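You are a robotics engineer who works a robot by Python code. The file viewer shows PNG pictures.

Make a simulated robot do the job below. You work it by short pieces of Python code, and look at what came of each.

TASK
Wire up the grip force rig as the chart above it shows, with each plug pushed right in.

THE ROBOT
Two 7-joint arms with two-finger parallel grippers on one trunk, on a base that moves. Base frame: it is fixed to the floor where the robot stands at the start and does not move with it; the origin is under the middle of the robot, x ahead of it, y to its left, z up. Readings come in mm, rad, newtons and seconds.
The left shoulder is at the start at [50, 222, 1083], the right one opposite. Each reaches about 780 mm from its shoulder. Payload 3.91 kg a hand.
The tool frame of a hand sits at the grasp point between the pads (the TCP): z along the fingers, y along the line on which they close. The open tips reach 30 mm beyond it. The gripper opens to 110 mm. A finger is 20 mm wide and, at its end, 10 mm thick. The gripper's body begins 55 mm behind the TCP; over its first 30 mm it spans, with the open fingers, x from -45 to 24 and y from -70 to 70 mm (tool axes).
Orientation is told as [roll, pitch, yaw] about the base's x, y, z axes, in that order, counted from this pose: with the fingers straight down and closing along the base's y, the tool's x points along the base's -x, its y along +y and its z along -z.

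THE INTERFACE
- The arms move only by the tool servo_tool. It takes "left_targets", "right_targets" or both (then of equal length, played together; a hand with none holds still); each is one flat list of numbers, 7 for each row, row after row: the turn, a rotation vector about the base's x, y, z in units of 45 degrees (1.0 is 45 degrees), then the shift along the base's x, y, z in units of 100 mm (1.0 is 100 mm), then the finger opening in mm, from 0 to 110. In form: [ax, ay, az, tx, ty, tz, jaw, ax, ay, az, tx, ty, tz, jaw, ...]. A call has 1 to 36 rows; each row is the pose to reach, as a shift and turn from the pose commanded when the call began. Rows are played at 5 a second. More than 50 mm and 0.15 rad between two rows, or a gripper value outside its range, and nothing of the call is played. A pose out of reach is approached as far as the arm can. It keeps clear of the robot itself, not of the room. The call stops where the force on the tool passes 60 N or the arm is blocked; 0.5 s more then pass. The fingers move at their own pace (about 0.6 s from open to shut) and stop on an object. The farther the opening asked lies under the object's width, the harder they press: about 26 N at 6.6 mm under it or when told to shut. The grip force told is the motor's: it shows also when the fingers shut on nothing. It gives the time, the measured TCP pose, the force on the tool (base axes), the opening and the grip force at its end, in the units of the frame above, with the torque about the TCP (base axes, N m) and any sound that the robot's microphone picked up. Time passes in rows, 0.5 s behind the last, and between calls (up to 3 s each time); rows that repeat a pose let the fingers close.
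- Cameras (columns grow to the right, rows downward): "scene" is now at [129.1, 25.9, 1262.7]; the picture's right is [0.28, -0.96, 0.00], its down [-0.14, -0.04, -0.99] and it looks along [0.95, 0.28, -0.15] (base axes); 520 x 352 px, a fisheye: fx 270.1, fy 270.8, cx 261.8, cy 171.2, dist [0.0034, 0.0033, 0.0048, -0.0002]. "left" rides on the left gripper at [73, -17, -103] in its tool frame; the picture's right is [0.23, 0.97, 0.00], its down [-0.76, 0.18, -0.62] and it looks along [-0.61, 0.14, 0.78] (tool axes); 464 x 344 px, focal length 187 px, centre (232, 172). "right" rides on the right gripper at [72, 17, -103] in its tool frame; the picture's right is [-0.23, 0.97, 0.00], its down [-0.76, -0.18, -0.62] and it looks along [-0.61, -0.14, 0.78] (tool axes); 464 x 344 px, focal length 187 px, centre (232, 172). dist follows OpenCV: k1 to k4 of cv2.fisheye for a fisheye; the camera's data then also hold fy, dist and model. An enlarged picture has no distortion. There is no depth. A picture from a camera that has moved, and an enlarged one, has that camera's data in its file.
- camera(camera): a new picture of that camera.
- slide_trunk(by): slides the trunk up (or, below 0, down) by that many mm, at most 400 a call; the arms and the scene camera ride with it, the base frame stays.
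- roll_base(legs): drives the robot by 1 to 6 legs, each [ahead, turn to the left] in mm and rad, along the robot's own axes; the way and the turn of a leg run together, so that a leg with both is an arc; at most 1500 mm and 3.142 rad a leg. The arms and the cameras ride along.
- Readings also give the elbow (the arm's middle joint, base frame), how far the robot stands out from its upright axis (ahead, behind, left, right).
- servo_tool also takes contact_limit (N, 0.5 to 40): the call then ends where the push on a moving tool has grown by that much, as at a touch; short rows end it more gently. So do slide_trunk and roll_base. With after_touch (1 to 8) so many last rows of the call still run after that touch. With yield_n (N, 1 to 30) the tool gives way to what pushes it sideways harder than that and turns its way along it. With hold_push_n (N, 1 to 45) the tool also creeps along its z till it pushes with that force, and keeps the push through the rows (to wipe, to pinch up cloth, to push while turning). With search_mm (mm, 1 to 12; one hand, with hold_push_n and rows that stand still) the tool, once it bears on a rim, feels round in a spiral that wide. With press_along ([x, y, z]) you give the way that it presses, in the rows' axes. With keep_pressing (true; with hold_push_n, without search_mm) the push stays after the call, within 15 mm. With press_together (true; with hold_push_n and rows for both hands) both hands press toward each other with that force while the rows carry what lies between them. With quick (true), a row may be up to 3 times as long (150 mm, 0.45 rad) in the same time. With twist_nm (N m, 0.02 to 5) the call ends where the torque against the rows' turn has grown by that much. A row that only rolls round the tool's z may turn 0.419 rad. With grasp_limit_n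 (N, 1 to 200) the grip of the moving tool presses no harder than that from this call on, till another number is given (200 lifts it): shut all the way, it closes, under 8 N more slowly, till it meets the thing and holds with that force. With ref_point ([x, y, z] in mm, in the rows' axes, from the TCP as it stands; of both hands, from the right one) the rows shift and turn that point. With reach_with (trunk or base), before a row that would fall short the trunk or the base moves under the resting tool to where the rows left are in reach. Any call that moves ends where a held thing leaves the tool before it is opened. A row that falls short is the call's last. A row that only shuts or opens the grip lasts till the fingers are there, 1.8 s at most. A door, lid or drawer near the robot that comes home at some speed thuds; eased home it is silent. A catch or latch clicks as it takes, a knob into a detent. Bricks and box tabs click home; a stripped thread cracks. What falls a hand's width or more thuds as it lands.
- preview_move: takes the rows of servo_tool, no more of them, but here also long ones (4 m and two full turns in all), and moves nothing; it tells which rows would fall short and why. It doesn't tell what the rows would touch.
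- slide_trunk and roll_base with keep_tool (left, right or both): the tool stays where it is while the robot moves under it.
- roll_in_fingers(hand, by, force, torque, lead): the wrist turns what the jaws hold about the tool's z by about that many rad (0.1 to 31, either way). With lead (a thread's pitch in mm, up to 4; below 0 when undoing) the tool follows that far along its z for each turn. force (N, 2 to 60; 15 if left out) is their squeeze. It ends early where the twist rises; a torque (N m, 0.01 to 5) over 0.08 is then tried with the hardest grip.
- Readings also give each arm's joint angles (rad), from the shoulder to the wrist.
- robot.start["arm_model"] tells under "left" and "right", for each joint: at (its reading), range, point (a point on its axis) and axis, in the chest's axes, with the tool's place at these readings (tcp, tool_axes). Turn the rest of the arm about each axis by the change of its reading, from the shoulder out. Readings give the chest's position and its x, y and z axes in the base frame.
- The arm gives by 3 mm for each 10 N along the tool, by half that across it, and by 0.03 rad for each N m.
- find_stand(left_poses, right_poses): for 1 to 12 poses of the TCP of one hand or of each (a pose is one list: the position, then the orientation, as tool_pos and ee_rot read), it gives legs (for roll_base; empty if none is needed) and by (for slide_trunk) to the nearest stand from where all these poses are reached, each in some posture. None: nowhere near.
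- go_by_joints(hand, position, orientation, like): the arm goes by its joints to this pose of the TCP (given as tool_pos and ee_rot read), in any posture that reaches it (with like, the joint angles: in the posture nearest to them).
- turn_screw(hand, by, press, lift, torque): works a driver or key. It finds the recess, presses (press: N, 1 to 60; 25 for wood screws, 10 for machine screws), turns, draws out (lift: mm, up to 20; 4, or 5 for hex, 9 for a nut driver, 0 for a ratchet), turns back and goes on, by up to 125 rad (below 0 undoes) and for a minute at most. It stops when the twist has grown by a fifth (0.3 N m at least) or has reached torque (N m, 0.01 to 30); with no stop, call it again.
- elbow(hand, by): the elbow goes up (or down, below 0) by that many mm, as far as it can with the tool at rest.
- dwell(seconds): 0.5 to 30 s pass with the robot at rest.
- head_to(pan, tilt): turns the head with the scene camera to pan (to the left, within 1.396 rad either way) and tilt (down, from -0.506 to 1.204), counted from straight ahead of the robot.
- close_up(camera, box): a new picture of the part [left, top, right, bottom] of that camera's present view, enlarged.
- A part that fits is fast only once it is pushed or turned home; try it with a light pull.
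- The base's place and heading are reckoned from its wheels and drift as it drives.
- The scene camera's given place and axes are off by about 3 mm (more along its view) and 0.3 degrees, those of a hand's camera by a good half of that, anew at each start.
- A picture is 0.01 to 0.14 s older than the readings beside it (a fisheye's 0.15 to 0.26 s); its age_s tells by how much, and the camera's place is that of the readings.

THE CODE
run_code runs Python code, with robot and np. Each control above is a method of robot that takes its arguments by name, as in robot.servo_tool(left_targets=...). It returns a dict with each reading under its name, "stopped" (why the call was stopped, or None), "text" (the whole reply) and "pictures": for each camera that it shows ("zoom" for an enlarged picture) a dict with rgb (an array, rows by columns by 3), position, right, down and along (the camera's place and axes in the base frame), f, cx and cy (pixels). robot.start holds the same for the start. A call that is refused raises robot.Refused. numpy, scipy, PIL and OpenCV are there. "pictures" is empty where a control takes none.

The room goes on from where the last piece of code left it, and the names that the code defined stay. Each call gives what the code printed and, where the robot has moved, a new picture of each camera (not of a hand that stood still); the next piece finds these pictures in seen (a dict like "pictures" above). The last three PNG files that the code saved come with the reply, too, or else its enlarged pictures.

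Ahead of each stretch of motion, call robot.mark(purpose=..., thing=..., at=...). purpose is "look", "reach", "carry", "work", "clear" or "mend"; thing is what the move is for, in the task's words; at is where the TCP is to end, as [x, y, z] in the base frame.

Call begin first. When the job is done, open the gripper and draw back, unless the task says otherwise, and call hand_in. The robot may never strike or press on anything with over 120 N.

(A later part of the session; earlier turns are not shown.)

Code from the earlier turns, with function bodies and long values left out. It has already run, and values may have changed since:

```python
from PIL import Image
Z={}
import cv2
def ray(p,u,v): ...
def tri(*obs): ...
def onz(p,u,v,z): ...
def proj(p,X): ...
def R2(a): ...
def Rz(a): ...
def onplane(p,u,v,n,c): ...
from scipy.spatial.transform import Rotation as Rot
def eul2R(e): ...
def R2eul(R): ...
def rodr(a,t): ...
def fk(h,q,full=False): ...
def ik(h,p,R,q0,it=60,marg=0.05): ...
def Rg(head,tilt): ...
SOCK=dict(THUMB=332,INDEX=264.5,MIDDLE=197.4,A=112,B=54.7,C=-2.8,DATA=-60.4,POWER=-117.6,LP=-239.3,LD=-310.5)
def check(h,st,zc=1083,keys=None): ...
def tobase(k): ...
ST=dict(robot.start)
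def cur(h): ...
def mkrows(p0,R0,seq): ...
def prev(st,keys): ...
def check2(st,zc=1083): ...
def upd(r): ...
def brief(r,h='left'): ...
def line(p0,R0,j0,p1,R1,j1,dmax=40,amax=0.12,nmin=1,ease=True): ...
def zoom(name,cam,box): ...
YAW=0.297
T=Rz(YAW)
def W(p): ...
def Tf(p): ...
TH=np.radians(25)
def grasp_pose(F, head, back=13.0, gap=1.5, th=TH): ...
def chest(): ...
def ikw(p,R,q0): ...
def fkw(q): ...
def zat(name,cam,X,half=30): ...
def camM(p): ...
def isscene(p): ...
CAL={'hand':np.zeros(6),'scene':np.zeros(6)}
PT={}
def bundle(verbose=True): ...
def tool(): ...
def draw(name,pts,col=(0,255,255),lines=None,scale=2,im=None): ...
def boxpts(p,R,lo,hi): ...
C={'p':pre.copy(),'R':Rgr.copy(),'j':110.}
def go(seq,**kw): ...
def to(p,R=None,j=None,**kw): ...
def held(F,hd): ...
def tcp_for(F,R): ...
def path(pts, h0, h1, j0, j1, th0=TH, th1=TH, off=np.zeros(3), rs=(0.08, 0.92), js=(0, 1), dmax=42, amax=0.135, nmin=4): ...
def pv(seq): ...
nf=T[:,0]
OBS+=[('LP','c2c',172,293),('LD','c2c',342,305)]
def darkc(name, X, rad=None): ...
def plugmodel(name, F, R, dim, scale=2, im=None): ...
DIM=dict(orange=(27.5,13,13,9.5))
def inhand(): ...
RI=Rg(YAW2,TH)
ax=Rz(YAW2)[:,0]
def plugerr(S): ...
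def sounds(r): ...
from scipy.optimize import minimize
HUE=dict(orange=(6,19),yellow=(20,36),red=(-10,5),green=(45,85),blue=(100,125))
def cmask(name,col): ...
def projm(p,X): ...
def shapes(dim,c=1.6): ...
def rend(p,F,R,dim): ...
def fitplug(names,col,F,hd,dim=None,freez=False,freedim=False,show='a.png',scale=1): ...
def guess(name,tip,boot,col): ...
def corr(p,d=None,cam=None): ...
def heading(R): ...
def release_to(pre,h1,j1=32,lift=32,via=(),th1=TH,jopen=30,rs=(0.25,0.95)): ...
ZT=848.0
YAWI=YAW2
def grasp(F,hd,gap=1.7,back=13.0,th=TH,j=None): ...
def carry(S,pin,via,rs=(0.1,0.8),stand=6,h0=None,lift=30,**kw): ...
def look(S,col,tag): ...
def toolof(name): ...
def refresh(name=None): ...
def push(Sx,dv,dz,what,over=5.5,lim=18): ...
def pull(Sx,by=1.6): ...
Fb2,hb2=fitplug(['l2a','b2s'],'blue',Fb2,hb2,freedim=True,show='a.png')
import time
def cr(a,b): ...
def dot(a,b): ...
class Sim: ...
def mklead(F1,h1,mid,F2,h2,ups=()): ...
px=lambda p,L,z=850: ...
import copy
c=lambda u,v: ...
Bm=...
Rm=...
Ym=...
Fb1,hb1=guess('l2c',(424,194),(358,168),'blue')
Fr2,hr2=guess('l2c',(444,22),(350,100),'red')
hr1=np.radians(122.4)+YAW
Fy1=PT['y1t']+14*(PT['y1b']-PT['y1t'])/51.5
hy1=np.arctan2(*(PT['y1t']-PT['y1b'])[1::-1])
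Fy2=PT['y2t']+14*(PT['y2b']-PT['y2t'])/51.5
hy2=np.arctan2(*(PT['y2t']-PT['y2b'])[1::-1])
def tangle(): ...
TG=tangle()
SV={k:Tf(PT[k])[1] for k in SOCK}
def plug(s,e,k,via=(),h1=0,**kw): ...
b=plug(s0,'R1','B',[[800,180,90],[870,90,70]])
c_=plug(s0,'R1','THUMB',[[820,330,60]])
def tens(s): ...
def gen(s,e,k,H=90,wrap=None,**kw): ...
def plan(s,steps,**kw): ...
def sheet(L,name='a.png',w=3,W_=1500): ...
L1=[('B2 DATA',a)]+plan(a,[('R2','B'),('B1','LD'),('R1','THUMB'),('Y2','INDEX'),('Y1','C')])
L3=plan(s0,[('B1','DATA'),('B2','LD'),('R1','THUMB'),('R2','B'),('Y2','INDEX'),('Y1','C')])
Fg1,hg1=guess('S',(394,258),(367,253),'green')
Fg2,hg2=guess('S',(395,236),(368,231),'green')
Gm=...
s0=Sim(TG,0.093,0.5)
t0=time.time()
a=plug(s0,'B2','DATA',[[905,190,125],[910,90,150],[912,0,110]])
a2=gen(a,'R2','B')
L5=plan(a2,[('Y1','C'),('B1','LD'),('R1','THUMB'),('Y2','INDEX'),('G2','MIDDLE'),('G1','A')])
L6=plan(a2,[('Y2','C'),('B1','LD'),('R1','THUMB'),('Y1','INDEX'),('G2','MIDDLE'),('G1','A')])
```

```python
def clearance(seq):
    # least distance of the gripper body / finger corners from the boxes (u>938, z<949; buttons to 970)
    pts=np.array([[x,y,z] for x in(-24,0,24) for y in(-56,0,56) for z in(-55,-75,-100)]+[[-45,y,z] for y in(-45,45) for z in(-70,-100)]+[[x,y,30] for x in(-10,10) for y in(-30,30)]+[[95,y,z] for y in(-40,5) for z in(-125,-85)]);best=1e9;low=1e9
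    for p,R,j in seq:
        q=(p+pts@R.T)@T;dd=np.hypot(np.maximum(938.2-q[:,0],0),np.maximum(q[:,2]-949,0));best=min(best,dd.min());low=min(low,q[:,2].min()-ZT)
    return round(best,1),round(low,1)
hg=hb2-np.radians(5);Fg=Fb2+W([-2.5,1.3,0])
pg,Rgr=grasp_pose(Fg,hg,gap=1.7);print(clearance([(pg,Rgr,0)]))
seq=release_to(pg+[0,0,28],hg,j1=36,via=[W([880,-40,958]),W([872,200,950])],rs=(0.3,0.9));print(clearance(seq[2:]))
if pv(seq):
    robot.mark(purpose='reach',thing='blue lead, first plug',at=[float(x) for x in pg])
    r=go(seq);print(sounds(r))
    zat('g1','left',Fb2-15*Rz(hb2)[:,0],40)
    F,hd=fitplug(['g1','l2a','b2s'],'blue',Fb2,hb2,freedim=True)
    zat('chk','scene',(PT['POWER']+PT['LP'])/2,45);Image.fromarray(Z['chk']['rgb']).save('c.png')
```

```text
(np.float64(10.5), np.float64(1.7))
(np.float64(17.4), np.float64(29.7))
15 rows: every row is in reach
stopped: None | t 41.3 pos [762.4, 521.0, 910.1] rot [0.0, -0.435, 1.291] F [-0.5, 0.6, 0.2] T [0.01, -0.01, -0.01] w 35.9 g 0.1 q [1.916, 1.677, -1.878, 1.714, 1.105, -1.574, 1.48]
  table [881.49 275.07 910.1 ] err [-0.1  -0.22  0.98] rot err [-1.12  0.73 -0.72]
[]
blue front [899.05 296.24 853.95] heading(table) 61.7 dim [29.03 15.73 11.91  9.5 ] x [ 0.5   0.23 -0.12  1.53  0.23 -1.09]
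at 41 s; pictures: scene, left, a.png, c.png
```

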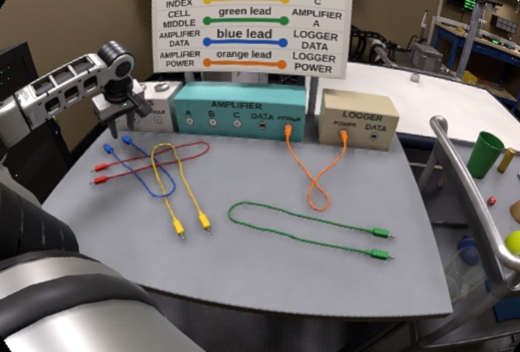

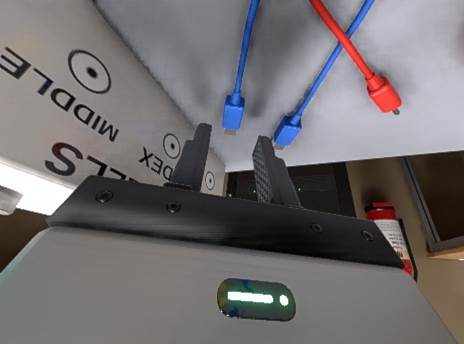

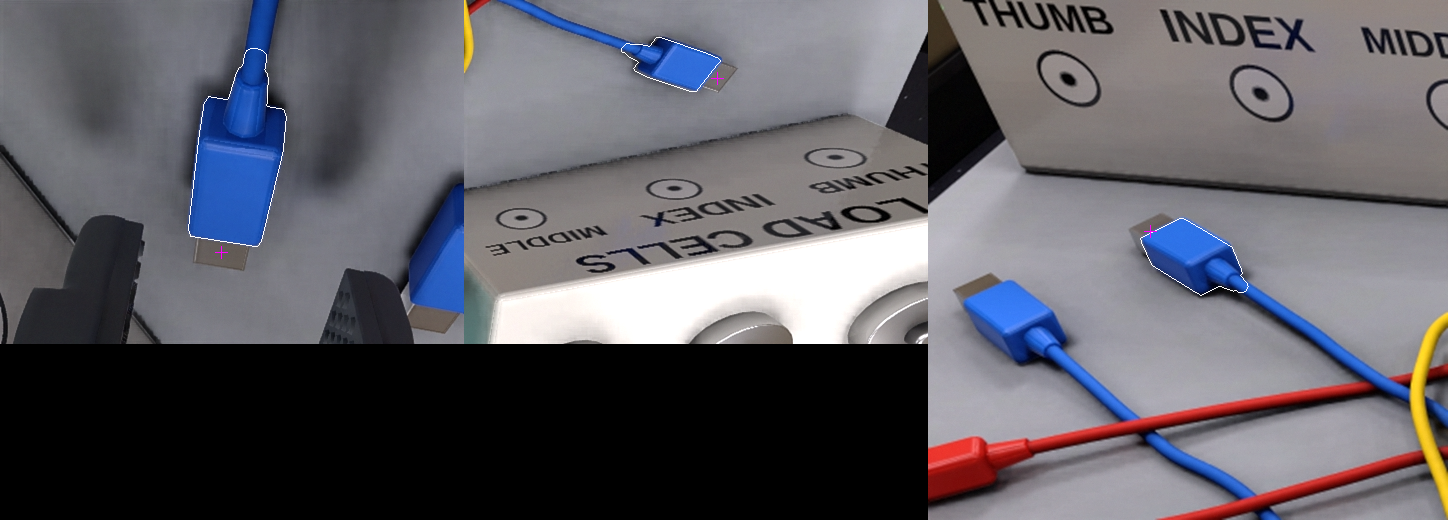

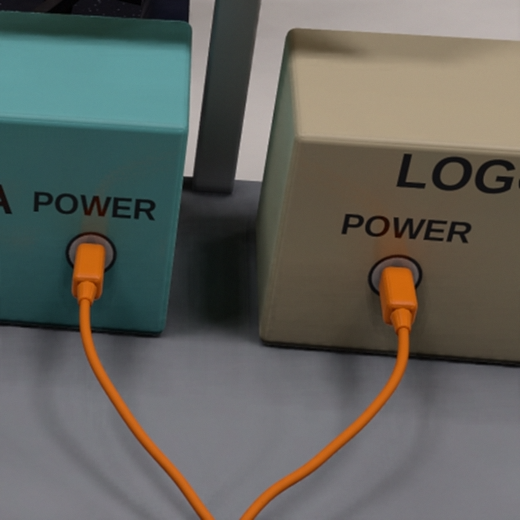

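```python
DIM['blue']=(28.5,15.7,12.,12.)
for k in ['MIDDLE','INDEX','THUMB']:
    nm='g1'+k;zat(nm,'left',PT[k],29)
    try:
        c_,e,sz=darkc(nm,PT[k]);print(k,c_,e,sz);OBS.append((k,nm,c_[0],c_[1]))
    except Exception as ex_: print(k,ex_)
F,hd=fitplug(['g1'],'blue',F,hd,show=None)
def grasp(F,hd,gap=1.7,back=13.0,th=TH,j=None,Fg=None,hg=None,**kw):
    pg,Rgr=grasp_pose(F if Fg is None else Fg,hd if hg is None else hg,gap=gap,back=back,th=th)
    seq=to(pg,Rgr,j,dmax=14,nmin=3)+[(pg,Rgr,j or C['j']),(pg,Rgr,0)];print('clear',clearance(seq))
    r=go(seq,**kw);p1,R1=cur('left');p2,R2_=refresh();f=(R1.T@(F-p1)+R2_.T@(F-p2))/2
    print('f',f,'gap',(p1[2]+p2[2])/2-30*np.cos(th)-10*np.sin(th)-ZT);f[1]=0;C['f']=f;C['th']=th
    zat('h0','left',p2+R2_@(f+[8,0,0]),30)
    return r
def ovl(tag,col,S=None,ringr=10):
    im=np.clip(cv2.resize(np.ascontiguousarray(Z[tag]['rgb']),None,fx=2,fy=2,interpolation=cv2.INTER_CUBIC)*1.5,0,255).astype(np.uint8)
    refresh(tag);Fp,Rp=inhand();m=cv2.resize(rend(corr(tag),Fp,Rp,DIM[col]),None,fx=2,fy=2)
    cs,_=cv2.findContours((m>0.5).astype(np.uint8),cv2.RETR_EXTERNAL,cv2.CHAIN_APPROX_NONE);cv2.drawContours(im,cs,-1,(255,255,255),1)
    im=draw(tag,[Fp+Rp[:,0]*DIM[col][3]],col=(0,255,0),im=im)
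    if S is not None:
        t=np.linspace(0,2*np.pi,41);ring=[S+Rz(YAWI)@[0,ringr*np.cos(a),ringr*np.sin(a)] for a in t]
        im=draw(tag,ring,col=(255,0,255),lines=[(i,i+1) for i in range(0,40,2)],im=im);im=draw(tag,[S],col=(255,0,255),im=im)
    return im
r=grasp(F,hd,Fg=F+W([-2.5,1.3,0]),hg=hd-np.radians(4),contact_limit=8)
Image.fromarray(ovl('h0','blue')).save('a.png')
```

```text
MIDDLE [225.92 159.3 ] [-16.66 -15.16] [4.93 5.38]
INDEX [230.92 166.99] [-8.39 -6.7 ] [2.96 4.65]
THUMB [232.18 169.24] [-5.79 -3.77] [2.3  4.59]
blue front [898.81 295.57 854.  ] heading(table) 61.7 dim [28.5 15.7 12.  12. ] x [-0.04 -0.71 -0.03]
clear (np.float64(9.1), np.float64(1.7))
stopped: None | t 43.4 pos [763.1, 521.3, 881.9] rot [0.0, -0.437, 1.302] F [0.2, 0.2, 1.1] T [0.03, 0.04, 0.03] w 14.9 g 25.9 q [1.862, 1.672, -1.922, 1.709, 1.094, -1.489, 1.532]
  table [882.25 275.15 881.9 ] err [-0.33 -0.02  0.78] rot err [ 0.56 -0.36 -1.35]
f [-11.82  -2.53  36.07] gap 2.2310484210885306
at 43 s; pictures: scene, left, a.png
```

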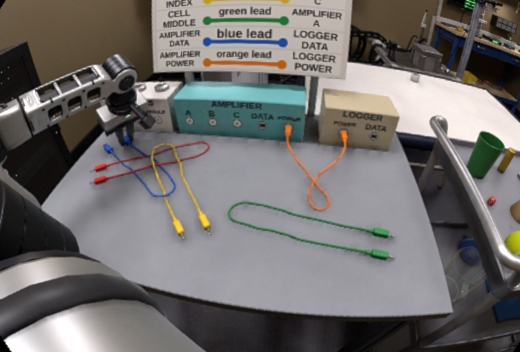

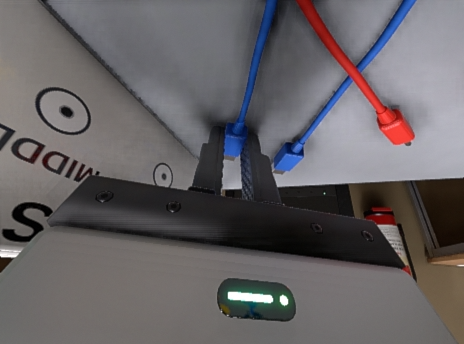

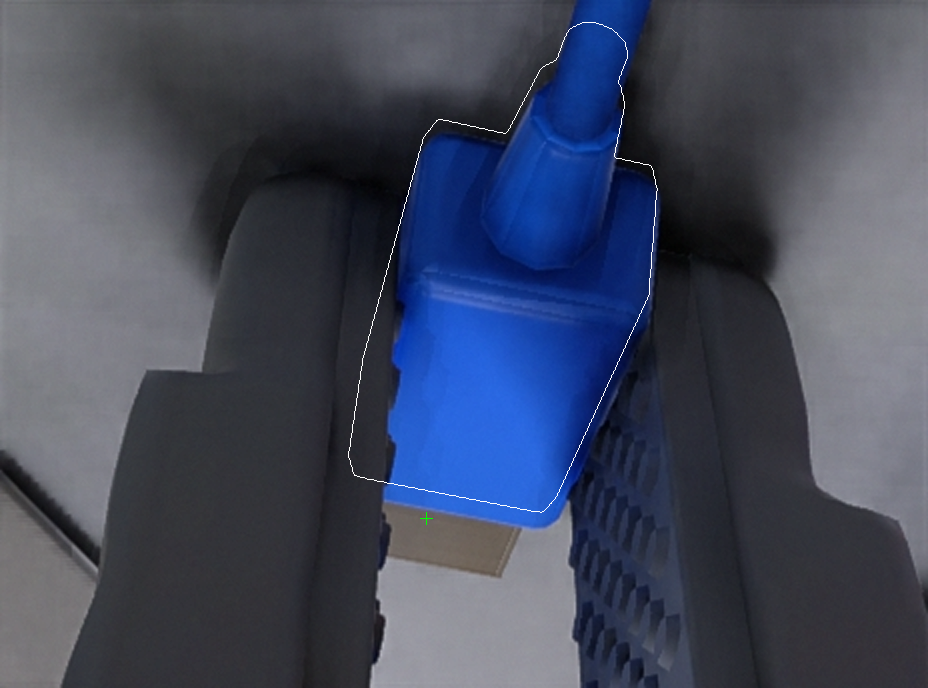

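```python
def fithand(tag,col,pitch=False):
    p,R=toolof(tag);pc=corr(tag);m=cmask(tag,col);Rp=R@Rg(0,C['th']).T;w=ST['left_gripper_width']
    occ=np.zeros(m.shape,np.uint8)
    cv2.fillConvexPoly(occ,cv2.convexHull(projm(pc,np.array(boxpts(p,R,(-11,-w/2-14,-45),(11,-w/2+1.5,30.5)))).astype(np.int32)),1)
    F0=p+R@C['f'];rear=projm(pc,np.array([F0-Rp[:,0]*(DIM[col][0]+9)]))[0];wt=1.0-occ;wt[:max(0,int(rear[1]))]=0
    sh=rend(pc,F0,Rp,DIM[col]);wt=wt*(cv2.dilate(sh,np.ones((41,41)))>0)
    mb=cv2.GaussianBlur(m,(0,0),1.5)
    def un(x):
        Rr=Rp@Rot.from_euler('y',x[2]/30 if pitch else 0).as_matrix()
        return F0-Rp[:,0]*15+Rr[:,0]*15+Rp@[0,x[0],x[1]],Rr
    cost=lambda x:np.sum(wt*(cv2.GaussianBlur(rend(pc,*un(x),DIM[col]),(0,0),1.5)-mb)**2)
    n=3 if pitch else 2
    x=minimize(cost,np.zeros(n),method='Nelder-Mead',options=dict(initial_simplex=np.vstack([np.zeros(n),np.eye(n)]),xatol=0.03,fatol=0.5)).x
    print('in-hand shift (left, up, pitch)',x)
    if not pitch: C['f']=R.T@(un(x)[0]-p)
    return x
fithand('h0','blue',True);fithand('h0','blue')
bundle(False);print({k:Tf(PT[k]) for k in ['THUMB','INDEX','MIDDLE','B','C','DATA']},CAL)
S=PT['DATA'].copy()
seq=carry(S,12,[W([903,190,ZT+122]),W([905,90,ZT+145]),W([903,5,ZT+108])],rs=(0.1,0.8),lift=25);print(clearance(seq))
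if pv(seq):
    robot.mark(purpose='carry',thing='blue lead, first plug, to AMPLIFIER DATA',at=[float(x) for x in tcp_for(S,RI)])
    r=go(seq);print(sounds(r))
    zat('h','left',S-ax*12,29);fithand('h','blue',True);fithand('h','blue');Image.fromarray(ovl('h','blue',S)).save('a.png');print(plugerr(S),(proj(corr('h'),S)+.5)*2-.5)
```

```text
in-hand shift (left, up, pitch) [ 0.34  1.26 -0.74]
in-hand shift (left, up, pitch) [0.28 1.27]
{'THUMB': array([938.33, 341.87, 888.33]), 'INDEX': array([938.53, 273.37, 888.17]), 'MIDDLE': array([937.49, 204.19, 889.04]), 'B': array([938.13,  60.66, 888.4 ]), 'C': array([938.26,   2.56, 888.4 ]), 'DATA': array([938.36, -55.49, 888.43])} {'hand': array([-0.33,  0.37, -0.1 ,  0.  , -0.  ,  0.  ]), 'scene': array([ 1.08,  1.45, -1.12, -0.  ,  0.  ,  0.  ])}
(np.float64(11.4), np.float64(16.4))
14 rows: every row is in reach
stopped: None | t 47.3 pos [871.5, 207.8, 915.5] rot [0.001, -0.438, 0.299] F [0.0, 0.2, 0.0] T [0.0, 0.01, 0.01] w 14.9 g 25.5 q [1.794, 1.065, -1.82, 1.89, 1.229, -1.368, 1.33]
  table [894.16 -56.34 915.5 ] err [-0.24 -0.49 -0.36] rot err [ 0.91 -1.67  0.52]
[]
in-hand shift (left, up, pitch) [ 0.08  0.71 -1.32]
in-hand shift (left, up, pitch) [0.1  0.99]
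[-18.95  -0.16   0.7 ] [447.28 417.04]
at 47 s; pictures: scene, left, a.png
```

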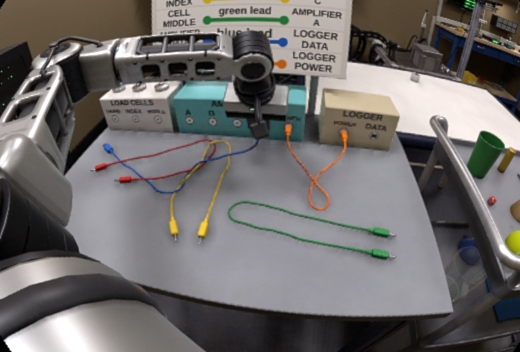

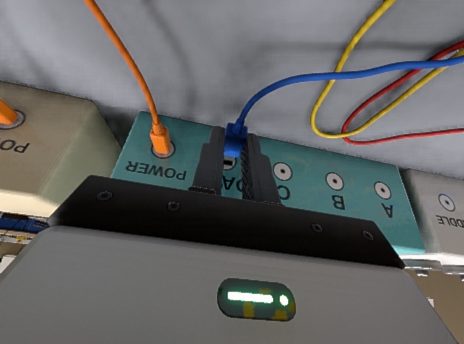

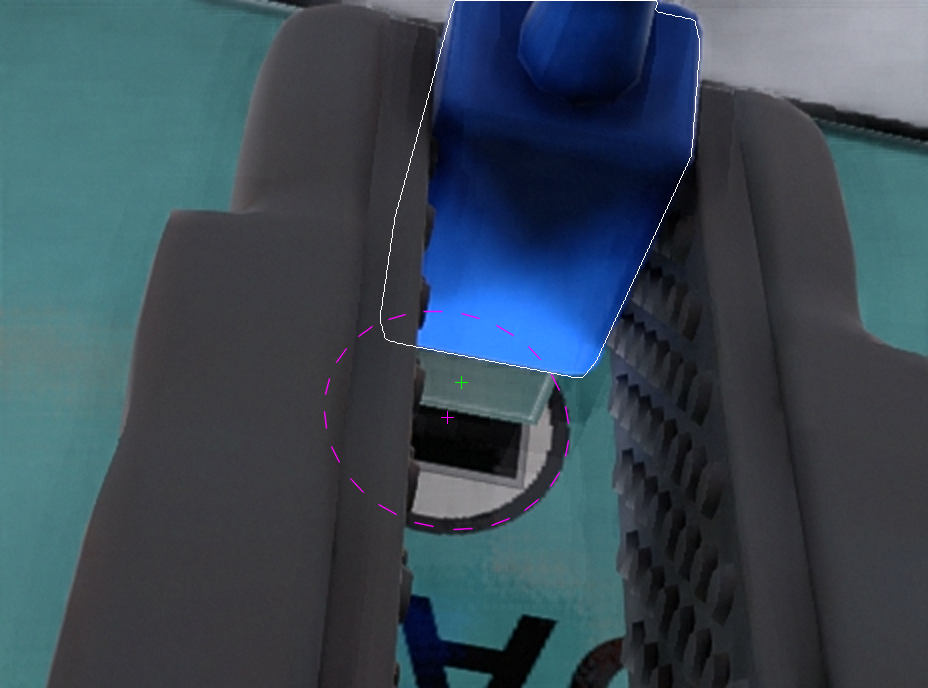

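```python
h2=lambda u,v:((u+.5)/2-.5,(v+.5)/2-.5)
Su=Tf(S)[0];e=plugerr(S)
a_=Tf(onplane(corr('h'),*h2(537,422),nf,Su+e[0]+12));b_=Tf(onplane(corr('h'),*h2(515,480),nf,Su));print(a_,b_,a_-b_, b_-Tf(S))
a_=Tf(onplane(corr('h'),*h2(420,401),nf,Su+e[0]+12));b_=Tf(onplane(corr('h'),*h2(418,461),nf,Su));print(a_,b_,a_-b_)
print(Tf(inhand()[0]))
zat('s','scene',S-ax*20,14);Image.fromarray(np.clip(Z['s']['rgb']*1.5,0,255).astype(np.uint8)).save('b.png')
```

```text
[931.4  -49.32 891.41] [938.36 -49.44 892.98] [-6.95  0.12 -1.57] [-0.    6.04  4.55]
[931.4  -58.58 891.53] [938.36 -57.38 892.9 ] [-6.95 -1.2  -1.38]
[919.4  -55.69 889.13]
at 47 s; pictures: b.png
```

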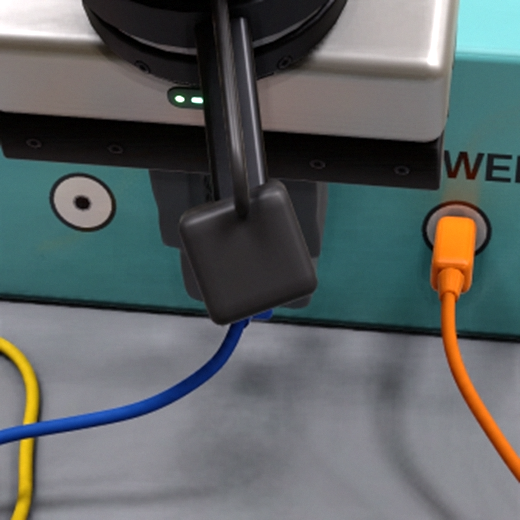

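```python
Rb=Rz(hd)
for o in [[('g1',245,269),('l2a',273,68),('b2s',201.2,230)],[('g1',195,263),('l2a',254,92),('b2s',233.7,213.7)]]:
    X,e_=tri(*[(corr(a),b,c__) for a,b,c__ in o]);print((X-F)@Rb,e_)
X0=tri(*[(corr(a),b,c__) for a,b,c__ in [('g1',245,269),('l2a',273,68),('b2s',201.2,230)]])[0]
print((onplane(corr('b2s'),215,253.7,Rb[:,0],X0@Rb[:,0])-F)@Rb)
for o in [[('g1',261,245),('l2a',258,58),('b2s',214.5,238)]]:
    X,e_=tri(*[(corr(a),b,c__) for a,b,c__ in o]);print('body',(X-F)@Rb,e_)
for uv in [(664,131),(747,145),(731,188),(649,175)]: print(Tf(onplane(corr('v1LD'),uv[0]-464,uv[1],nf,938.4)))
```

```text
[10.77  5.89  3.98] [0.39 0.88 1.02]
[10.89 -5.52  4.17] [0.38 0.79 1.07]
[10.77  4.14 -6.53]
body [-2.47  7.77  7.3 ] [0.37 0.89 1.14]
[ 938.4  -315.94  883.96]
[ 938.4  -302.31  883.6 ]
[ 938.4  -302.    892.67]
[ 938.4  -315.13  893.09]
at 47 s; pictures: none, as the robot has not moved
```

```python
DIM['blue']=(28.5,15.7,12.,11.)
r=push(S,-0.5,0.5,'blue plug into AMPLIFIER DATA')
if any('snap' in s for s in sounds(r)): r=pull(S,2.2)
```

```text
stopped: None | t 49.7 pos [891.1, 212.6, 916.0] rot [0.004, -0.427, 0.299] F [-10.1, -1.9, 0.4] T [-0.07, 0.2, 0.01] w 14.8 g 25.9 q [1.778, 1.031, -1.81, 1.789, 1.255, -1.349, 1.258]
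  table [914.3  -57.49 916.  ] err [-4.55 -1.18 -0.36] rot err [3.61 9.34 1.77]
F table [-10.21   1.14   0.4 ] plug-socket [ 1.66 -1.44  1.89] ['heard: snap']
stopped: None | t 50.4 pos [890.9, 212.6, 915.6] rot [0.001, -0.44, 0.301] F [3.8, 0.4, -2.7] T [-0.01, -0.06, -0.01] w 14.8 g 26.1 q [1.778, 1.038, -1.808, 1.806, 1.237, -1.347, 1.276]
  table [914.11 -57.43 915.6 ] err [ 2.01 -1.11 -0.76] rot err [ 0.92 -3.66  2.52]
pull: F table [ 3.75 -0.73 -2.7 ] plug-socket [ 1.8  -1.43  1.82] []
at 50 s; pictures: scene, left
```

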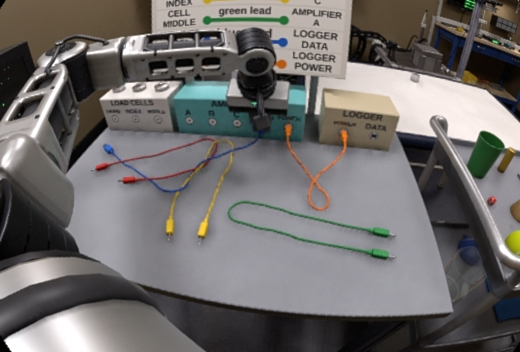

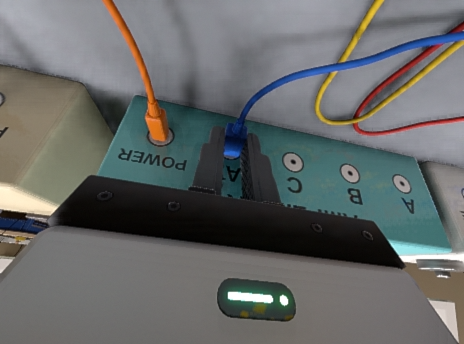

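```python
Z['S']=robot.camera(camera='scene')['pictures']['scene']
zoom('t','scene',[140,115,270,245]);Image.fromarray(Z['t']['rgb']).resize((900,900),Image.BICUBIC).save('b.png')
F,hd=guess('S',(90,170),(111,164),'red');zat('rs','scene',F-15*Rz(hd)[:,0],22)
DIM['red']=(28.,11.2,11.6,14.)
F,hd=fitplug(['rs'],'red',F,hd)
fitplug(['p1y','c2y','p2y'],'yellow',Fy2,hy2,freedim=True,show='c.png');print(np.linalg.norm(PT['y2t']-PT['y2b']))
```

```text
red front [778.57 304.24 853.8 ] heading(table) 121.5 dim [28.  11.2 11.6 14. ] x [-0.2  -2.58  0.65]
yellow front [673.36  -3.35 854.5 ] heading(table) -143.1 dim [27.2   9.74 12.99 14.  ] x [-0.74  0.13  0.02 -0.8  -1.46  1.39]
51.208649279544275
at 50 s; pictures: b.png, a.png, c.png
```

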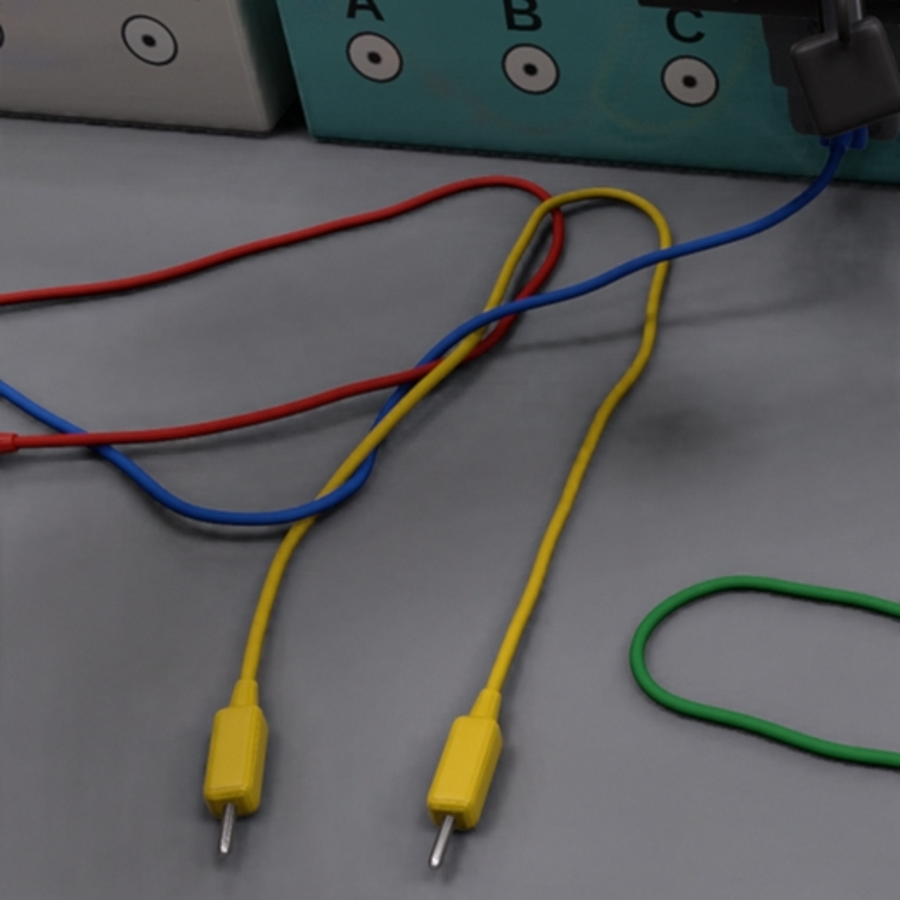

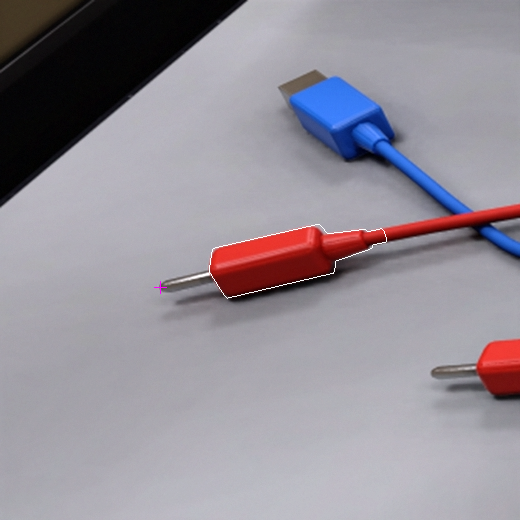

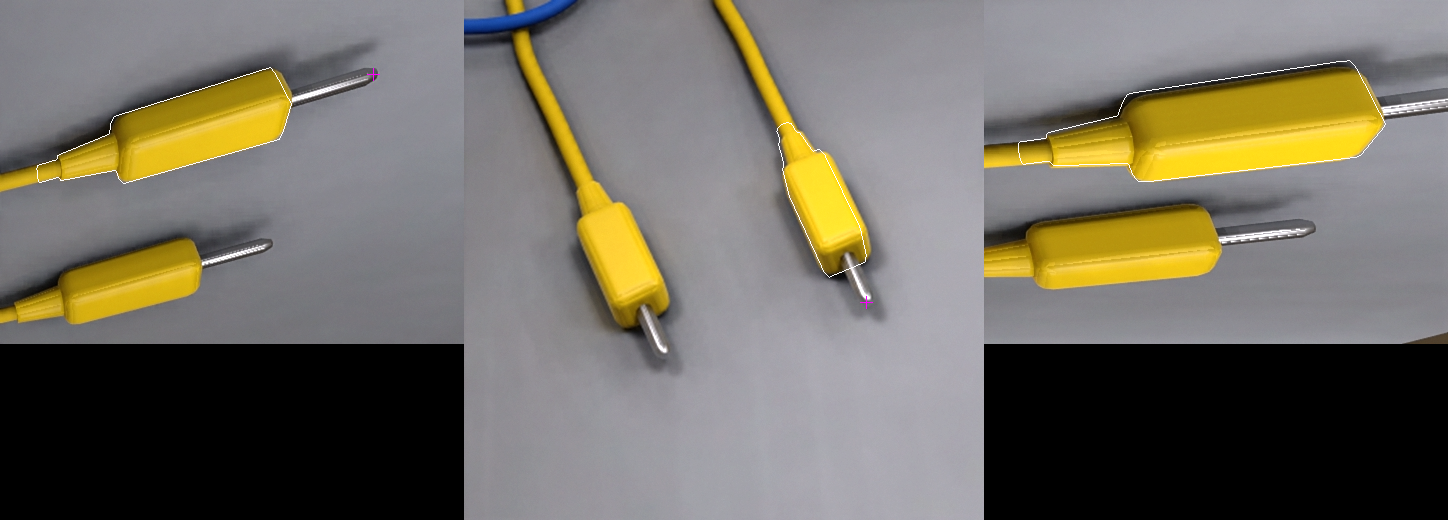

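```python
DIM['red']=DIM['yellow']=DIM['green']=(27.5,11.2,11.6,14.)
def wrapto(h,c0): return (h-c0+np.pi)%(2*np.pi)-np.pi+c0
def reach(F,hd,col,what,via,j1=32,rs=(0.25,0.92),up=28,th=TH):
    pg,Rgr=grasp_pose(F,hd,gap=1.7,th=th)
    seq=release_to(pg+[0,0,up],hd,j1=j1,via=via,rs=rs,th1=th,jopen=max(30,round(ST['left_gripper_width'])+16));print('clear',clearance(seq[2:]))
    if not pv(seq): return None
    robot.mark(purpose='reach',thing=what,at=[float(x) for x in pg])
    r=go(seq);print(sounds(r))
    zat('g1','left',F-15*Rz(hd)[:,0],40)
    F2,h2_=fitplug(['g1'],col,F,hd);return F2,wrapto(h2_,hd)
out=reach(F,hd,'red','red lead, first plug',[W([870,20,958]),W([815,220,945])])
if out: F,hd=out
zat('chk','scene',PT['DATA'],22);Image.fromarray(Z['chk']['rgb']).save('c.png')
```

```text
clear (np.float64(18.0), np.float64(29.7))
22 rows: left hand would fall short: row 19, 20, 21, 22 (row 19: joint 3, 6 at its end (1 is at the shoulder); short by 18.0 mm and 0.122 rad; another posture of the arm reaches the last pose; with reach_with the robot looks for a place from which the rows are in reach)
at 50 s; pictures: scene, c.png
```

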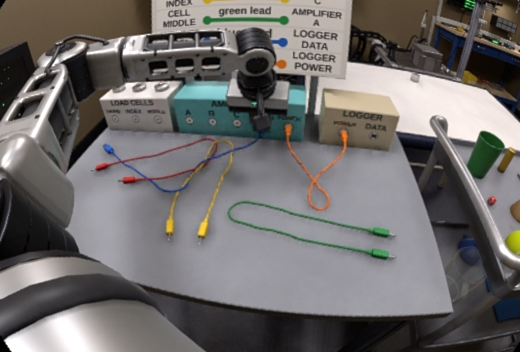

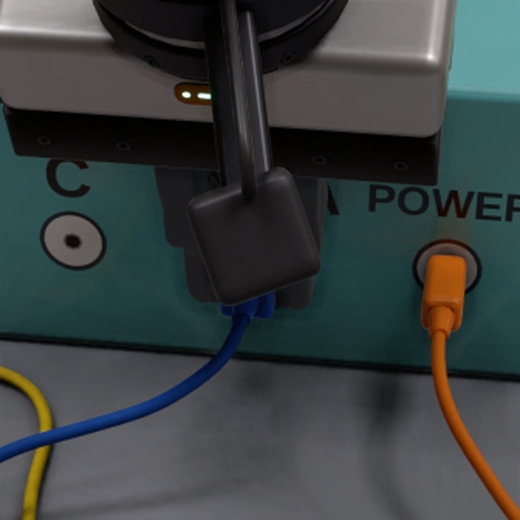

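```python
for thd in (20,15,10):
    th=np.radians(thd);pg,Rgr=grasp_pose(F,hd,gap=1.7,th=th)
    seq=release_to(pg+[0,0,28],hd,j1=32,via=[W([870,20,958]),W([815,220,945])],rs=(0.25,0.92),th1=th)+[(pg,Rgr,32)]
    print(thd,ikw(pg+[0,0,28],Rgr,[1.8,1.6,-1.9,1.7,1.3,-1.7,2.6])[0]);pv(seq)
```

```text
20 [ 1.17  1.76 -1.21  1.74  1.44 -1.82  2.55]
23 rows: every row is in reach
15 [ 1.16  1.81 -1.21  1.75  1.51 -1.73  2.51]
23 rows: every row is in reach
10 [ 1.17  1.86 -1.22  1.75  1.57 -1.65  2.48]
23 rows: every row is in reach
at 50 s; pictures: scene
```

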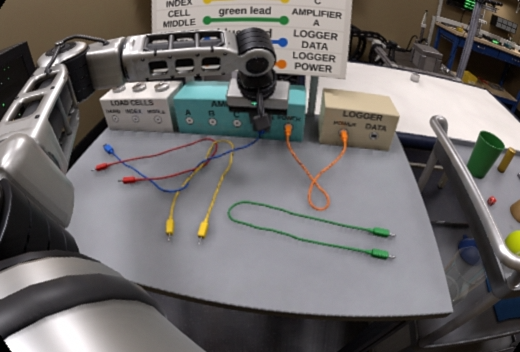

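```python
th=np.radians(16)
out=reach(F,hd,'red','red lead, first plug',[W([870,20,958]),W([815,220,945])],th=th)
if out: F,hd=out
zat('chk','scene',PT['DATA'],22);Image.fromarray(Z['chk']['rgb']).save('c.png')
```

```text
clear (np.float64(18.1), np.float64(29.7))
22 rows: every row is in reach
stopped: None | t 55.7 pos [672.5, 503.7, 910.7] rot [-0.001, -0.28, 2.415] F [0.7, -0.2, -0.1] T [0.02, 0.03, -0.02] w 30.7 g 0.0 q [1.937, 1.789, -1.824, 1.744, 1.344, -1.915, 2.492]
  table [790.47 284.84 910.7 ] err [ 0.78 -1.27  1.41] rot err [ 1.14 -0.43 -3.44]
[]
red front [775.31 305.76 853.8 ] heading(table) 120.4 dim [27.5 11.2 11.6 14. ] x [-3.75  0.29 -0.51]
at 56 s; pictures: scene, left, a.png, c.png
```

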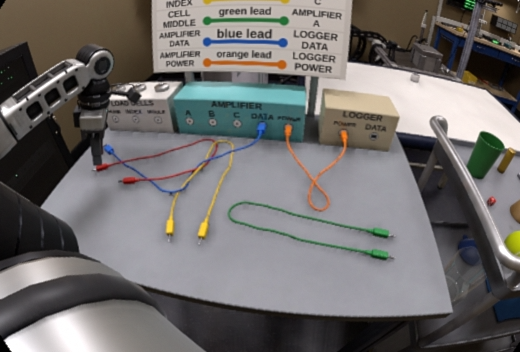

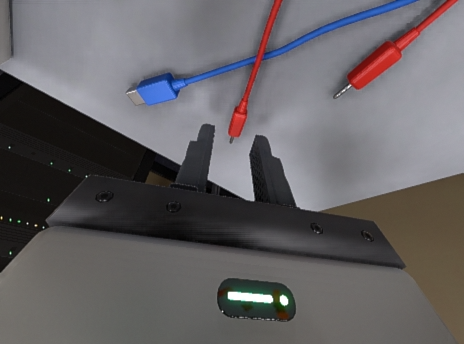

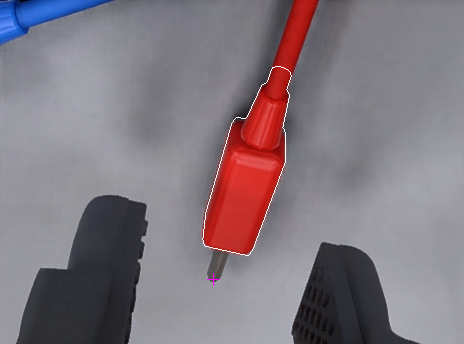

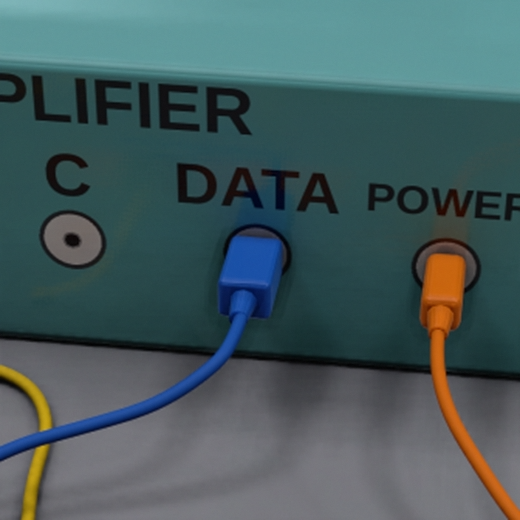

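```python
def approach(S,col,tag='h'):
    zat(tag,'left',S-ax*12,29);fithand(tag,col,True);fithand(tag,col);Image.fromarray(ovl(tag,col,S)).save('a.png');print('plug-socket',plugerr(S),'socket at',(proj(corr(tag),S)+.5)*2-.5)
r=grasp(F,hd,th=th,gap=1.2);fithand('h0','red')
S=PT['B'].copy()
seq=carry(S,14,[W([828,183,ZT+90])],rs=(0.1,0.8),lift=25,h0=hd);print(clearance(seq))
if r['left_gripper_width']>8 and pv(seq):
    robot.mark(purpose='carry',thing='red lead, first plug, to AMPLIFIER B',at=[float(x) for x in tcp_for(S,Rg(YAWI,th))])
    r=go(seq);print(sounds(r));approach(S,'red')
```

```text
clear (np.float64(56.4), np.float64(1.2))
stopped: None | t 57.3 pos [668.5, 503.6, 881.2] rot [0.0, -0.281, 2.398] F [-0.4, -1.0, 2.7] T [0.01, 0.03, -0.01] w 11.1 g 25.7 q [1.892, 1.805, -1.876, 1.756, 1.332, -1.819, 2.492]
  table [786.61 285.91 881.2 ] err [ 0.55 -1.49  0.41] rot err [1.51 0.88 0.27]
f [-14.27   0.11  33.09] gap 2.03764455733085
in-hand shift (left, up, pitch) [ 0.76 -0.27]
(np.float64(25.0), np.float64(15.2))
20 rows: every row is in reach
stopped: None | t 61.8 pos [839.0, 319.7, 917.0] rot [-0.003, -0.281, 0.305] F [-0.8, 0.0, -1.2] T [0.0, 0.0, -0.01] w 11.0 g 25.6 q [1.826, 1.356, -1.799, 1.829, 1.401, -1.408, 0.944]
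  table [895.83  60.17 917.  ] err [ 0.54  0.35 -0.55] rot err [-2.87 -1.76  5.27]
[]
in-hand shift (left, up, pitch) [-1.02 -2.07 -8.27]
in-hand shift (left, up, pitch) [-1.44 -0.11]
plug-socket [-19.21  -0.96   1.27] socket at [446.72 434.42]
at 62 s; pictures: scene, left, a.png
```

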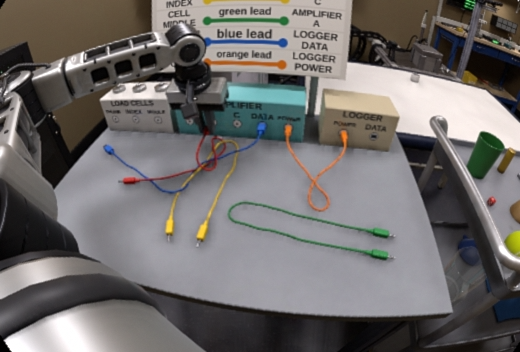

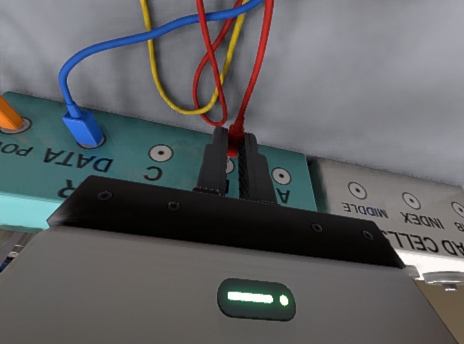

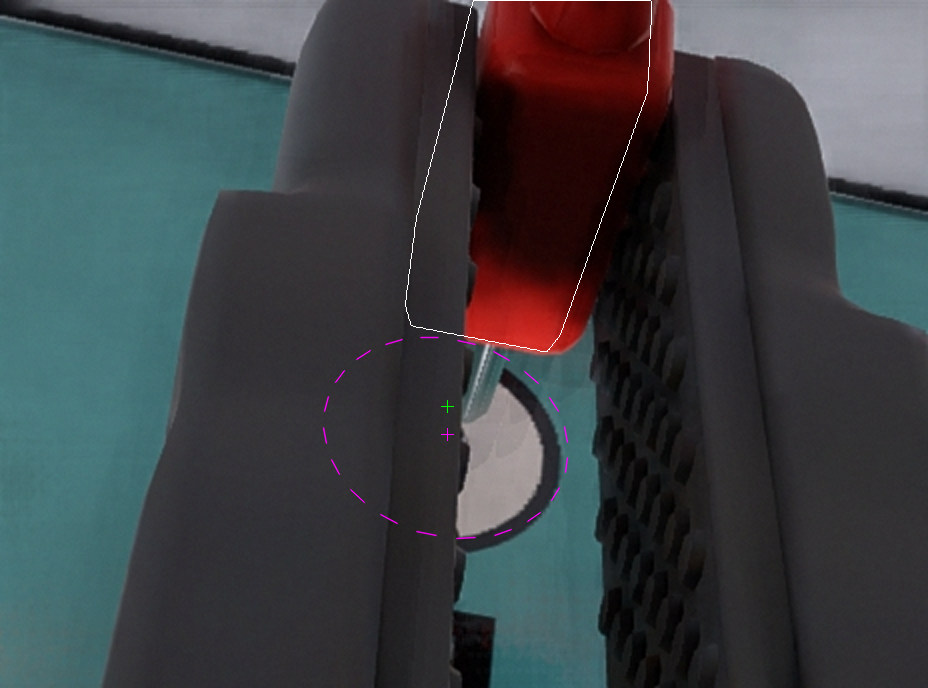

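```python
def cmask(name,col):
    rgb=cv2.GaussianBlur(np.ascontiguousarray(Z[name]['rgb']).astype(np.float32)/255,(0,0),0.9);hsv=cv2.cvtColor(rgb,cv2.COLOR_RGB2HSV);h=hsv[...,0]/2
    if col=='red': h=np.where(h>90,h-180,h)
    return ((h>=HUE[col][0]-(4 if col=='yellow' else 0))&(h<=HUE[col][1])&(hsv[...,1]>0.48)&(hsv[...,2]>0.03)).astype(np.float32)
from scipy.ndimage import map_coordinates
def ringfit(tag,S,col=None,free_r=False):
    pc=corr(tag);g=cv2.GaussianBlur(Z[tag]['rgb'].astype(np.float32).mean(2),(0,0),0.8);occ=np.zeros(g.shape,np.uint8)
    if col:
        p,R=toolof(tag);w=ST['left_gripper_width']
        for lo,hi in(((-11,-w/2-18,-60),(11,-w/2+1.2,31)),((-11,w/2-0.6,-60),(11,w/2+18,31))):
            cv2.fillConvexPoly(occ,cv2.convexHull(projm(pc,np.array(boxpts(p,R,lo,hi))).astype(np.int32)),1)
        Fp,Rp=p+R@C['f'],R@Rg(0,C['th']).T;d_=DIM[col];hw=6.5 if col=='blue' else 3.5
        for lo,hi in(((-d_[0],-d_[1]/2,-d_[2]/2),(0,d_[1]/2,d_[2]/2)),((0,-hw,-min(hw,5)),(d_[3]+1,hw,min(hw,5)))):
            cv2.fillConvexPoly(occ,cv2.convexHull(projm(pc,np.array(boxpts(Fp,Rp,lo,hi))).astype(np.int32)),1)
    t=np.linspace(0,2*np.pi,180,endpoint=False);Ry=Rz(YAWI);U=np.c_[0*t,np.cos(t),np.sin(t)]@Ry.T;best=[]
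    def samp(c,r,im,o=1): uv=projm(pc,c+U*r);return map_coordinates(im,[uv[:,1],uv[:,0]],order=o,mode='nearest')
    def score(dv,dz,r):
        c=S+Ry@[0,dv,dz];vis=(samp(c,r+1.6,occ,0)+samp(c,r-.4,occ,0))==0
        return np.sum((samp(c,r-0.25,g)-samp(c,r+0.25,g))[vis])+0.5*np.sum((samp(c,r+RW+0.25,g)-samp(c,r+RW-0.25,g))[vis]),vis.sum()
    grid=[(score(a,b,r)[0],a,b,r) for a in np.arange(-3,3.01,0.2) for b in np.arange(-3.4,3.41,0.2) for r in (np.arange(8.2,9.3,0.1) if free_r else [RR])]
    sc,a,b,r=max(grid);print('ring offset %.1f %.1f r %.2f, visible %d'%(a,b,r,score(a,b,r)[1]));return S+Ry@[0,a,b]
RR,RW=8.7,1.3
for k in('POWER','DATA'):
    X=ringfit('v1'+k,PT[k],free_r=True);o=[o for o in OBS if o[1]=='v1'+k][0];print(Tf(X),Tf(onplane(corr(o[1]),o[2],o[3],nf,Tf(X)[0])))
fithand('h','red');fithand('h','red',True)
Sx=ringfit('h',S,'red')
for k in 'AC':
    zat('n','left',PT[k],29);c_,e,sz=darkc('n',PT[k]);print(k,Tf(onplane(corr('n'),*c_,nf,Tf(PT[k])[0])),Tf(PT[k]))
print(Tf(Sx));Image.fromarray(ovl('h','red',Sx)).save('a.png');print(plugerr(Sx))
```

```text
ring offset -0.6 -0.2 r 9.10, visible 180
[ 938.29 -114.25  888.3 ] [ 938.29 -113.98  888.17]
ring offset -0.8 -0.2 r 9.10, visible 180
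[938.36 -56.29 888.23] [938.36 -55.85 888.1 ]
in-hand shift (left, up, pitch) [1.41 0.19]
in-hand shift (left, up, pitch) [-0.01  0.19  0.76]
ring offset -0.6 1.2 r 8.70, visible 44
A [937.59 117.47 889.7 ] [937.59 118.56 889.33]
C [938.26   1.19 889.17] [938.26   2.56 888.4 ]
[938.13  60.06 889.6 ]
[-19.22   1.05   0.26]
at 62 s; pictures: a.png
```

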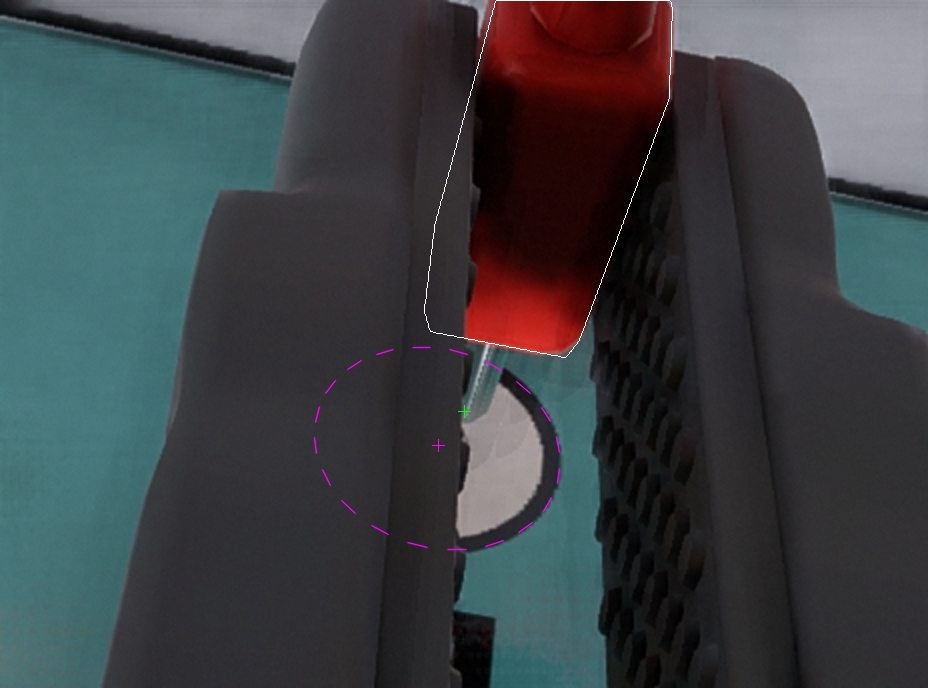

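```python
RR=9.1
Sx=ringfit('h',S,'red');refresh('h');e=plugerr(Sx);print(e)
r=push(Sx,-e[1],-e[2],'red plug into AMPLIFIER B')
if any('snap' in s for s in sounds(r)): r=pull(Sx,2.2)
```

```text
ring offset -1.2 1.2 r 9.10, visible 41
[-19.22   1.65   0.26]
stopped: None | t 64.0 pos [858.6, 325.5, 916.0] rot [0.004, -0.264, 0.307] F [-9.7, -0.9, -2.9] T [-0.04, 0.3, 0.04] w 11.0 g 26.1 q [1.805, 1.297, -1.792, 1.716, 1.428, -1.4, 0.892]
  table [916.27  59.98 916.  ] err [-3.74  1.77 -1.29] rot err [ 3.76 15.28  9.17]
F table [-9.54  1.98 -2.9 ] plug-socket [ 0.54  1.61 -2.01] ['heard: snap']
stopped: None | t 64.6 pos [858.3, 325.6, 915.5] rot [0.001, -0.278, 0.301] F [2.8, 2.9, -4.3] T [0.08, 0.06, 0.07] w 11.0 g 26.2 q [1.803, 1.309, -1.789, 1.735, 1.414, -1.391, 0.899]
  table [916.01  60.16 915.5 ] err [ 1.94  1.96 -1.79] rot err [0.96 1.26 2.37]
pull: F table [ 3.53  1.95 -4.3 ] plug-socket [ 0.68  1.56 -2.2 ] []
at 65 s; pictures: scene, left
```

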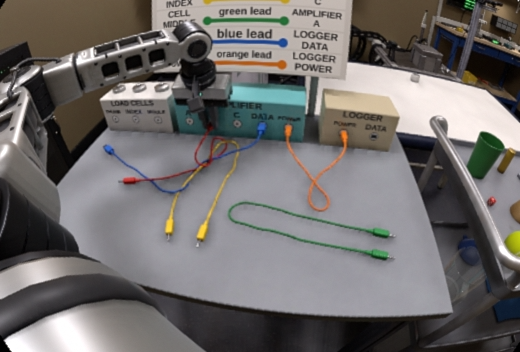

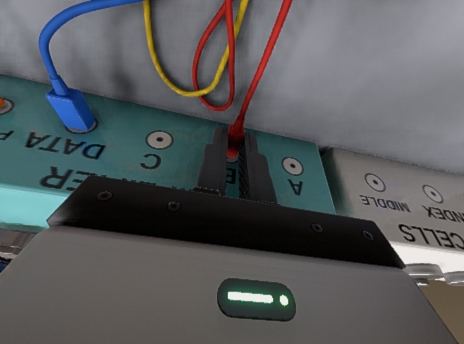

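```python
zoom('t','scene',[150,120,270,240]);Image.fromarray(Z['t']['rgb']).resize((900,900),Image.BICUBIC).save('b.png')
a3=plug(a,'R2','B',[[828,183,90]],Tt=4.0)
sheet([('a2',a2),('a3',a3)],'a.png',2,1400)
```

```text
at 65 s; pictures: b.png, a.png
```

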